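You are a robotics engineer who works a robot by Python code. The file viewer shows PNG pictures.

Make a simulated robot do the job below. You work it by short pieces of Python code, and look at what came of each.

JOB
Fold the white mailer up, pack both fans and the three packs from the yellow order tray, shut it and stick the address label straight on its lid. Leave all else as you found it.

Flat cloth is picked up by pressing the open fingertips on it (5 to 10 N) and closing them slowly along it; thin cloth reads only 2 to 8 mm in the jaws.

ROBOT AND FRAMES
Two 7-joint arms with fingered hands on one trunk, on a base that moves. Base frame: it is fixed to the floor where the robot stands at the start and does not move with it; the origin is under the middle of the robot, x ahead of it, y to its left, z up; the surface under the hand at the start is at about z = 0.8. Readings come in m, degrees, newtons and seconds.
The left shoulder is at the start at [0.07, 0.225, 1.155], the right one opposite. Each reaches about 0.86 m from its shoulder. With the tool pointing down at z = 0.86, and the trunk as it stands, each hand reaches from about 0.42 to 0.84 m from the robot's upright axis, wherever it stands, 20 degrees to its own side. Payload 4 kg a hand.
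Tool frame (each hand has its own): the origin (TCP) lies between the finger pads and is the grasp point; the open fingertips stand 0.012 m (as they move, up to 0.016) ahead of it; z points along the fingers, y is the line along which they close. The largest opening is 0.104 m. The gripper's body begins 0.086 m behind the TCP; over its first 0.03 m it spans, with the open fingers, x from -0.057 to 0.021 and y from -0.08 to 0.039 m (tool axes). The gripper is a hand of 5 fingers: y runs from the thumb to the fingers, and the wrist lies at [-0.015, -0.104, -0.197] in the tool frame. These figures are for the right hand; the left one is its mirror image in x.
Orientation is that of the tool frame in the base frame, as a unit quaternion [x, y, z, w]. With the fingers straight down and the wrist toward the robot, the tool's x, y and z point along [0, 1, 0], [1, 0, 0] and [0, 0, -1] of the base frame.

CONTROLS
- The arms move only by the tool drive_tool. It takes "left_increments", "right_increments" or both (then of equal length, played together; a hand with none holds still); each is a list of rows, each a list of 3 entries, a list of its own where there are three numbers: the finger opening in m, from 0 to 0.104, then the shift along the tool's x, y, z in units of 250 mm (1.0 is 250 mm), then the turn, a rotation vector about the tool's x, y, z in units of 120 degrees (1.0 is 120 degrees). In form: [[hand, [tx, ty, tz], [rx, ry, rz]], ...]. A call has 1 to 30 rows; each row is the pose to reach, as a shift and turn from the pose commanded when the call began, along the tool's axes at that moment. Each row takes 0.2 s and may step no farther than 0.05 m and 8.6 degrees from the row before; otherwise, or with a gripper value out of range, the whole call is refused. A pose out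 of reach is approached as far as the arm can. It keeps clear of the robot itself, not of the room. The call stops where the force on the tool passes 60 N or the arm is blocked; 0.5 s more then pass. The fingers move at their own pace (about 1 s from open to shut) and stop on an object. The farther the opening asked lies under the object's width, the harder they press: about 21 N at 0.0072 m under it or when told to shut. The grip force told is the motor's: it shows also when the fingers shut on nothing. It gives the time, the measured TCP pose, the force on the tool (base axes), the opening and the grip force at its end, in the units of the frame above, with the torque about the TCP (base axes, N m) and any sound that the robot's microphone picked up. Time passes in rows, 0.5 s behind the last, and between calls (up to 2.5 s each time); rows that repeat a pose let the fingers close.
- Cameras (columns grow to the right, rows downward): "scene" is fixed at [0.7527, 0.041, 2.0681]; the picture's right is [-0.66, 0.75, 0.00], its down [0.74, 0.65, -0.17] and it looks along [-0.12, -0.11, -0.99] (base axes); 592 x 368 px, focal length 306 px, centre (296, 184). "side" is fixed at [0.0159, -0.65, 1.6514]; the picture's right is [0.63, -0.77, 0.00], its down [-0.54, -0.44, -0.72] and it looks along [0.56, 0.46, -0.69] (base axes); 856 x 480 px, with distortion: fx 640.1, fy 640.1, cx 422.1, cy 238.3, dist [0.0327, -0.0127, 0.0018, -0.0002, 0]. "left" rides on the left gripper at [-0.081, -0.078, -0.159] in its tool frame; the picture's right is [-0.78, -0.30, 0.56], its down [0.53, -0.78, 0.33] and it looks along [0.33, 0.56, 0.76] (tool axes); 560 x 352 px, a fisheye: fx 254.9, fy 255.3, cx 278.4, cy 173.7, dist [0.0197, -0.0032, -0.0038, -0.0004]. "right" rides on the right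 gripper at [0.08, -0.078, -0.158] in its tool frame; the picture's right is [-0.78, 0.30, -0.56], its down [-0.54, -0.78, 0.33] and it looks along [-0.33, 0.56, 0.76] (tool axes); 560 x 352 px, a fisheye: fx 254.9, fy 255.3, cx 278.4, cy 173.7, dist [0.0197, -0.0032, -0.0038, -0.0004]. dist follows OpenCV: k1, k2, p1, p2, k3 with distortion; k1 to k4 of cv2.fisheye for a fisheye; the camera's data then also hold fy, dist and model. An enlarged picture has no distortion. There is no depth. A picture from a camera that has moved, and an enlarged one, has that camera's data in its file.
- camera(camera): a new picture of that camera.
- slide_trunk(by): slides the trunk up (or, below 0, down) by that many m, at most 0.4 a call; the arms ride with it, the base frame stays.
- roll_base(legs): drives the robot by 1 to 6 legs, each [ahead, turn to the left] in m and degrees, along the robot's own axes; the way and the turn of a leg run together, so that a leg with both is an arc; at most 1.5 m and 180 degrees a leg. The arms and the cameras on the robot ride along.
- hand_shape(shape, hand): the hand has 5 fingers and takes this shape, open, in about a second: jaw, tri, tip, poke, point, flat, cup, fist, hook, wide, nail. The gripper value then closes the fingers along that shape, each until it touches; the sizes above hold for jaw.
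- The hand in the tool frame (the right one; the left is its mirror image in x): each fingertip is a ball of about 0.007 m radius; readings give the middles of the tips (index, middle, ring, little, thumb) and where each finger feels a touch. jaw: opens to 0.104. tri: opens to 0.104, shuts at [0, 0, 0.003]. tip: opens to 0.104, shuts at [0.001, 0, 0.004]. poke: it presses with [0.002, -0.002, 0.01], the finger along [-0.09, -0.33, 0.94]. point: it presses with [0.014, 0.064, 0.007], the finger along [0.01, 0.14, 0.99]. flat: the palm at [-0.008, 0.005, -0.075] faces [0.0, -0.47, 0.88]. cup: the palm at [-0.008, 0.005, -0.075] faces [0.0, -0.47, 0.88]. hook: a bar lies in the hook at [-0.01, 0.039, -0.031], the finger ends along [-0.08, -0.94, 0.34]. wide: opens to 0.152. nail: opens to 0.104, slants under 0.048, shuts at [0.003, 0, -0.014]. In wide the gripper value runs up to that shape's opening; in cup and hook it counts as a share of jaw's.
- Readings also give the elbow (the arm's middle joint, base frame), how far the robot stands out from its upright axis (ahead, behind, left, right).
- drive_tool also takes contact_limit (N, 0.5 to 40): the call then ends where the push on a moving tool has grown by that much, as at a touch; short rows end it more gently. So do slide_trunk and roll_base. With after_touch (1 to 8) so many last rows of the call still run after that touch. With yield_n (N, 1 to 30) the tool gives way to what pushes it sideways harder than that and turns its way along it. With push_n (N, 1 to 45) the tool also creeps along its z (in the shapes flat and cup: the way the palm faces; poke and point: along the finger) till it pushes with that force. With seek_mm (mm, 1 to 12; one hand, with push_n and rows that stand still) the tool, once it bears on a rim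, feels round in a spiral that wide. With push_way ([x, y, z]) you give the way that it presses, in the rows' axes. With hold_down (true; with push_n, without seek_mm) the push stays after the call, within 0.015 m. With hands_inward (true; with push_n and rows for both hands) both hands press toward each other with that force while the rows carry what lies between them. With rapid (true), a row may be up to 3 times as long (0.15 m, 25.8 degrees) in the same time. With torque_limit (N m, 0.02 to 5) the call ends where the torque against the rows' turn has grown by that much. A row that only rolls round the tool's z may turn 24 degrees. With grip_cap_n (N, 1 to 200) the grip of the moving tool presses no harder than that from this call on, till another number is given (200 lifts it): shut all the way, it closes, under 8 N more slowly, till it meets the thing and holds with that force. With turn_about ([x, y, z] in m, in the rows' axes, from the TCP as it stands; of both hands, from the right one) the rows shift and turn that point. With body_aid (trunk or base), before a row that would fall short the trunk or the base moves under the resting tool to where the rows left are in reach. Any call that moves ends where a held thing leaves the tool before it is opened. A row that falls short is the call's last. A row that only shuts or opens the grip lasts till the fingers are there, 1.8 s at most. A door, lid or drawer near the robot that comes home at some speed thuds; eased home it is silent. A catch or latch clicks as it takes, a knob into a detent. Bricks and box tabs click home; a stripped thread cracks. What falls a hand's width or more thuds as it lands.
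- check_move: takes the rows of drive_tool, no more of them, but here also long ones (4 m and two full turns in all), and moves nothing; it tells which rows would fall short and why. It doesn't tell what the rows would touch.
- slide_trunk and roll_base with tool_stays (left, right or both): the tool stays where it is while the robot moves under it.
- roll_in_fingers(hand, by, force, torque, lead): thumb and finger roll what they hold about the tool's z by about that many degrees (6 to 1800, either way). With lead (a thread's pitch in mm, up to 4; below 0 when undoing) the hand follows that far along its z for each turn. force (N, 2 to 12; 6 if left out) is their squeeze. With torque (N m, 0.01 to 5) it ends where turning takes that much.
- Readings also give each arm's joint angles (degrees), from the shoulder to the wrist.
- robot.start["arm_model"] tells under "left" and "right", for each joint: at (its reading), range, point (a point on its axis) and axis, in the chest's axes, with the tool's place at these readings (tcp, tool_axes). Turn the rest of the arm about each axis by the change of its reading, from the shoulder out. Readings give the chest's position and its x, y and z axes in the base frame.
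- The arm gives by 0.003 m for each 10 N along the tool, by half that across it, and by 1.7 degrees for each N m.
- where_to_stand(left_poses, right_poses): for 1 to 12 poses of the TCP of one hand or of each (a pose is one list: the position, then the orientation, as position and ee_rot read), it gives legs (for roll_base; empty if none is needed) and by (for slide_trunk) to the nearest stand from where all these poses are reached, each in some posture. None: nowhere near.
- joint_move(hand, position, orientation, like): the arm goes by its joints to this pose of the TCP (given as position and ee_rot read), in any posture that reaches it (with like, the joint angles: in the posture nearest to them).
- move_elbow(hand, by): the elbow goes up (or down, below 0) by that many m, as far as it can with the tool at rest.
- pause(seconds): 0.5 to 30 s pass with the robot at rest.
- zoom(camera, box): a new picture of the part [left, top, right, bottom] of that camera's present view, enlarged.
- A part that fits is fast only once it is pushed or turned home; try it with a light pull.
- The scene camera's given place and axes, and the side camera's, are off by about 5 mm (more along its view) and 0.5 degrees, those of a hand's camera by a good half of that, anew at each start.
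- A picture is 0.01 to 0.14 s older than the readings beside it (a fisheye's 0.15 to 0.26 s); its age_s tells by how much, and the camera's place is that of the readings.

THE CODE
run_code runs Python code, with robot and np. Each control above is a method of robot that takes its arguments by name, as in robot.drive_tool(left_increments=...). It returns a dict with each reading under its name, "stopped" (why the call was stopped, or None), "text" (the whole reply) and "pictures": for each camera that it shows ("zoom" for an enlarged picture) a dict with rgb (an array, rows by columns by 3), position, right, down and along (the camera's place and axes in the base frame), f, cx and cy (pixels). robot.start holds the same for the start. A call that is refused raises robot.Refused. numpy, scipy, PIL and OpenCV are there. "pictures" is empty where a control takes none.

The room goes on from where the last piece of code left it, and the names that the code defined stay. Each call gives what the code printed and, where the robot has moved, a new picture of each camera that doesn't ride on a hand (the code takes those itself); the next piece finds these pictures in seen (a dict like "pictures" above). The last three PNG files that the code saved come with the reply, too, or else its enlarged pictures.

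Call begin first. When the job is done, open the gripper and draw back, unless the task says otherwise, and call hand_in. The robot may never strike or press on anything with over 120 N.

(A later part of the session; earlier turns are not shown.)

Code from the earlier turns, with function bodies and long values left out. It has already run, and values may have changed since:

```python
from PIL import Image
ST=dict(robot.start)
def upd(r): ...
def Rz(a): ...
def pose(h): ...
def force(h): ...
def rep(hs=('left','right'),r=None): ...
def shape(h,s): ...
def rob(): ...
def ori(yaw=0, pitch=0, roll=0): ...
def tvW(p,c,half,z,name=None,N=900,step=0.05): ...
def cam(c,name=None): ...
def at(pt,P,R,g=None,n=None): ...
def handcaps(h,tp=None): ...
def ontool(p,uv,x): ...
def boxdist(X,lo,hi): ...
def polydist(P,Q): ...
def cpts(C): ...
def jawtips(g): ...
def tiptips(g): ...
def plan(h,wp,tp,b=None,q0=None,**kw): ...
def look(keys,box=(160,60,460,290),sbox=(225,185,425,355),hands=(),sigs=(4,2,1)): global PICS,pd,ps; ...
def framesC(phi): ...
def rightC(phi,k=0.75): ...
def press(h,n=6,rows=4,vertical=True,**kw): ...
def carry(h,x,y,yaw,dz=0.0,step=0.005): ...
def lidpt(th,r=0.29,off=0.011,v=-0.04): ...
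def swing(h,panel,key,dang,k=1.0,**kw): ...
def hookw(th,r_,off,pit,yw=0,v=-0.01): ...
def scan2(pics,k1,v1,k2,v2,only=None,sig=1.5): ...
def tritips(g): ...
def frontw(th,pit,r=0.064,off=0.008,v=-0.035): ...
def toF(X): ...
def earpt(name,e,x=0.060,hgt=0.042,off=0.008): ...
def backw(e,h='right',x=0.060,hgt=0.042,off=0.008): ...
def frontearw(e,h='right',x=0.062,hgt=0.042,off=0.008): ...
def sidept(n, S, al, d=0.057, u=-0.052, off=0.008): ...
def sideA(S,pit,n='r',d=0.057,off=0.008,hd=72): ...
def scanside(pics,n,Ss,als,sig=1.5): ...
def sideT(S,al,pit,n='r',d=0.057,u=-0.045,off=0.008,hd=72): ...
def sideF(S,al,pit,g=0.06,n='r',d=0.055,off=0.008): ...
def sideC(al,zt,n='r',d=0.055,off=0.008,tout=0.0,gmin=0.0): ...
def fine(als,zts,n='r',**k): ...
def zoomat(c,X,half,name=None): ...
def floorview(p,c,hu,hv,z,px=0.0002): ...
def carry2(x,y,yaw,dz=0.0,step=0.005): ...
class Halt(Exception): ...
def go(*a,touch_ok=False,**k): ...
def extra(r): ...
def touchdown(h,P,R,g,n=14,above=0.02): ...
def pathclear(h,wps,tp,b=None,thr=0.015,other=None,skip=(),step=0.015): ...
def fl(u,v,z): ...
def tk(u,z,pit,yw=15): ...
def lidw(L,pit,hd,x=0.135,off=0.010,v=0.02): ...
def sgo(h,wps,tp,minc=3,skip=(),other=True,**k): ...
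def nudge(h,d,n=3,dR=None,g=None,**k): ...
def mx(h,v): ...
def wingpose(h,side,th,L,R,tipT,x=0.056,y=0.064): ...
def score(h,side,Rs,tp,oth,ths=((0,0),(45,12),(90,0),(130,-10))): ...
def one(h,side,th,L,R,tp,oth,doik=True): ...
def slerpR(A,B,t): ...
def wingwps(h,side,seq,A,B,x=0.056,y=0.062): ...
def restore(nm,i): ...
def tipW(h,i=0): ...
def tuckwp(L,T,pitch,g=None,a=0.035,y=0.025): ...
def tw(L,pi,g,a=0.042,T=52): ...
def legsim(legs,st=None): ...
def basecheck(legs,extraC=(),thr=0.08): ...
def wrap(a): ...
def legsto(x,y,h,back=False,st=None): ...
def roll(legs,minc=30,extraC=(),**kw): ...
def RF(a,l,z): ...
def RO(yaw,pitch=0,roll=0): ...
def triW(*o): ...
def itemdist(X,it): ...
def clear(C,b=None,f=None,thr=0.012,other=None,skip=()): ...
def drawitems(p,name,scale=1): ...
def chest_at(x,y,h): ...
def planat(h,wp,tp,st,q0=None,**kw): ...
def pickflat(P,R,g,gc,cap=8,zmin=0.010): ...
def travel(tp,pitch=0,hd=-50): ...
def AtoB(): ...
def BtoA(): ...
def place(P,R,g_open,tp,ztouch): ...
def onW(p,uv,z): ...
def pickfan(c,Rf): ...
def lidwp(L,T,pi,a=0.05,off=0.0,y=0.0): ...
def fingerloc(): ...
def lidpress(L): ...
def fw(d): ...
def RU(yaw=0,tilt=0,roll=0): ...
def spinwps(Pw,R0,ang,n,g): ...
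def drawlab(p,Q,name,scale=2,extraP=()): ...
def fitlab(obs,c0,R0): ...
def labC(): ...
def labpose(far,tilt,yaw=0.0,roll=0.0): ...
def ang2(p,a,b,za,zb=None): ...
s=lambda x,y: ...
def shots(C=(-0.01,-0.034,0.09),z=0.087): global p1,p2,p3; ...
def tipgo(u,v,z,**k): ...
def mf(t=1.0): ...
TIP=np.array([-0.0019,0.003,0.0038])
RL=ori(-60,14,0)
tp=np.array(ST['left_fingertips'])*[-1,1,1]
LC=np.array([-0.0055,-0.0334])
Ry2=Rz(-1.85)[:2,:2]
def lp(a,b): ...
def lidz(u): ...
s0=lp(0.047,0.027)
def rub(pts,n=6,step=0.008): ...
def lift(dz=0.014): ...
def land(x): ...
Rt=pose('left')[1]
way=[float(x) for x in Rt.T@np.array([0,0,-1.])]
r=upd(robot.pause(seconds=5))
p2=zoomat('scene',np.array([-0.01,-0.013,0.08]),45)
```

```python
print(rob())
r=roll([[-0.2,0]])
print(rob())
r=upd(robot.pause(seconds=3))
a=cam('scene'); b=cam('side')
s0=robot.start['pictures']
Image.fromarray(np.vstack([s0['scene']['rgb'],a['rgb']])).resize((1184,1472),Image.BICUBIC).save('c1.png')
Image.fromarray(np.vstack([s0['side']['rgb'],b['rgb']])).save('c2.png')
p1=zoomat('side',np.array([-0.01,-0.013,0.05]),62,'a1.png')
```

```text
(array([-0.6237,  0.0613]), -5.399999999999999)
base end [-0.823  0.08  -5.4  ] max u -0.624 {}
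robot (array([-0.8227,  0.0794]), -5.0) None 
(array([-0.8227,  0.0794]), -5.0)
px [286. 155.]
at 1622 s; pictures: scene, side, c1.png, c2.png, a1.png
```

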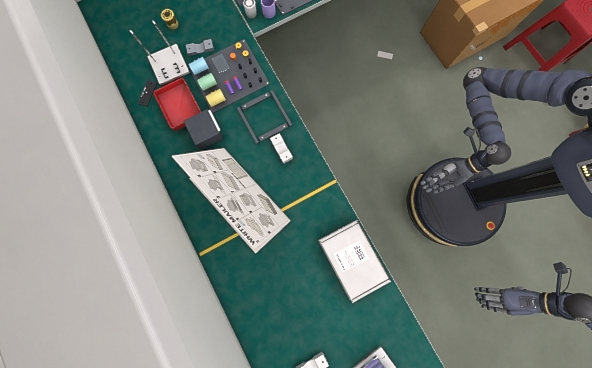

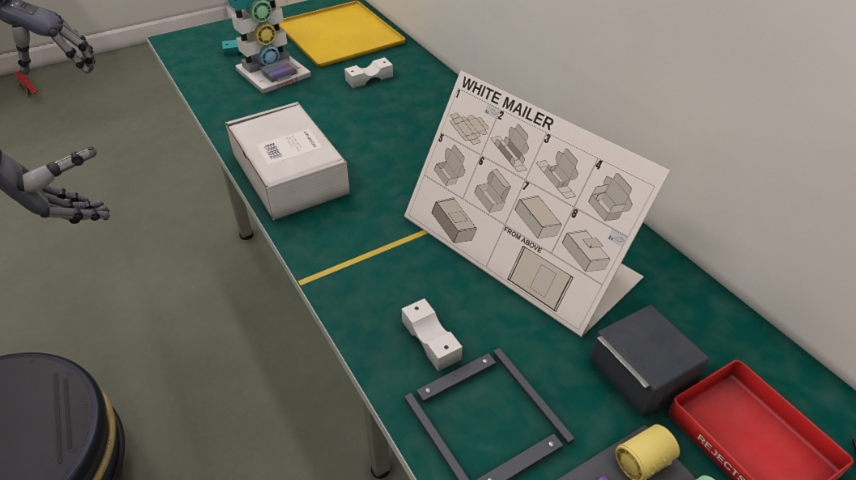

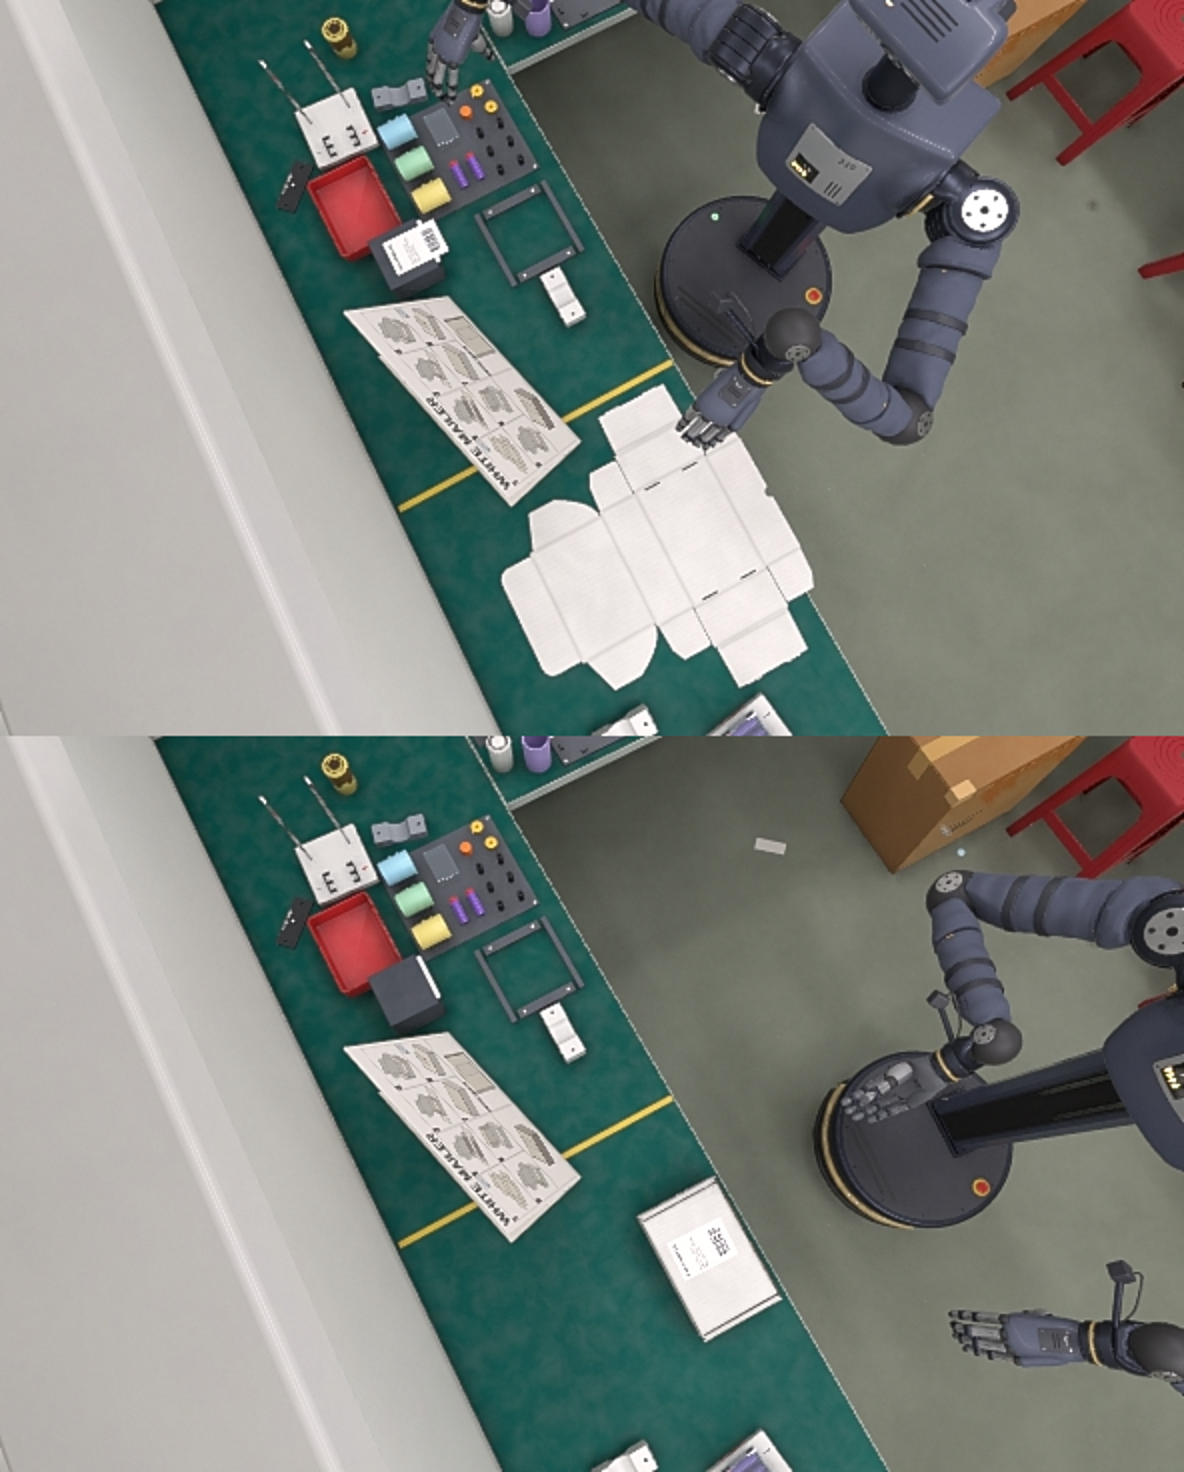

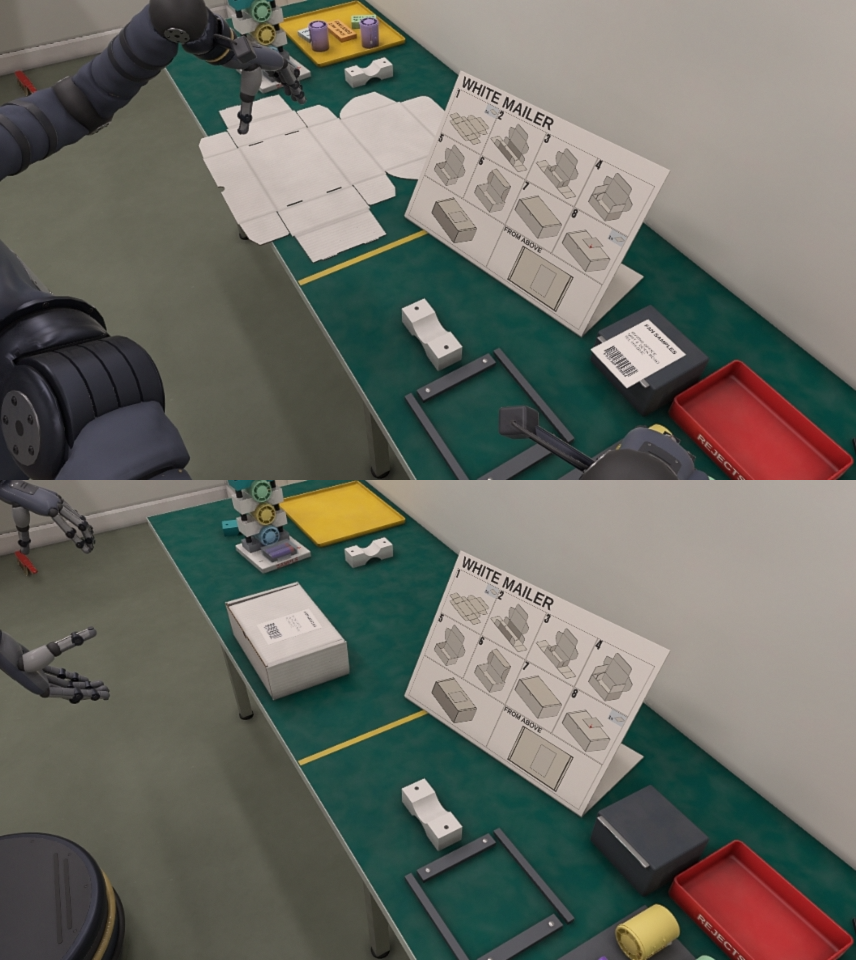

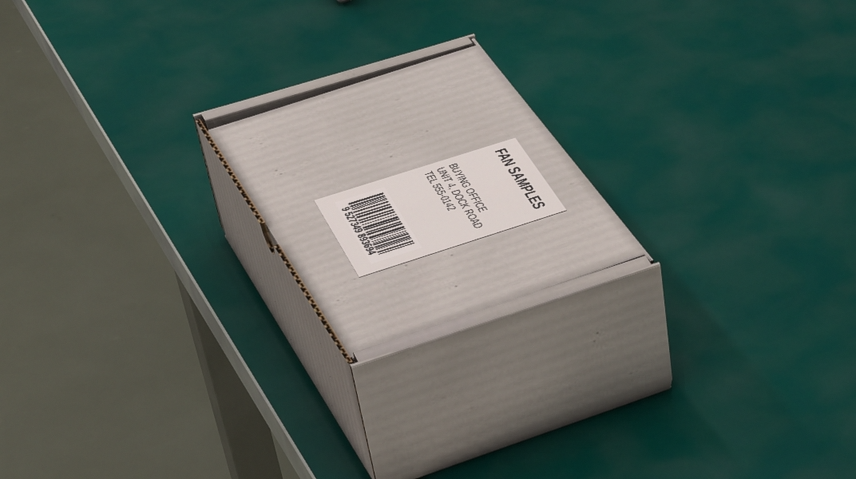

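Request:
hand_in()

```text
Handed in.
```

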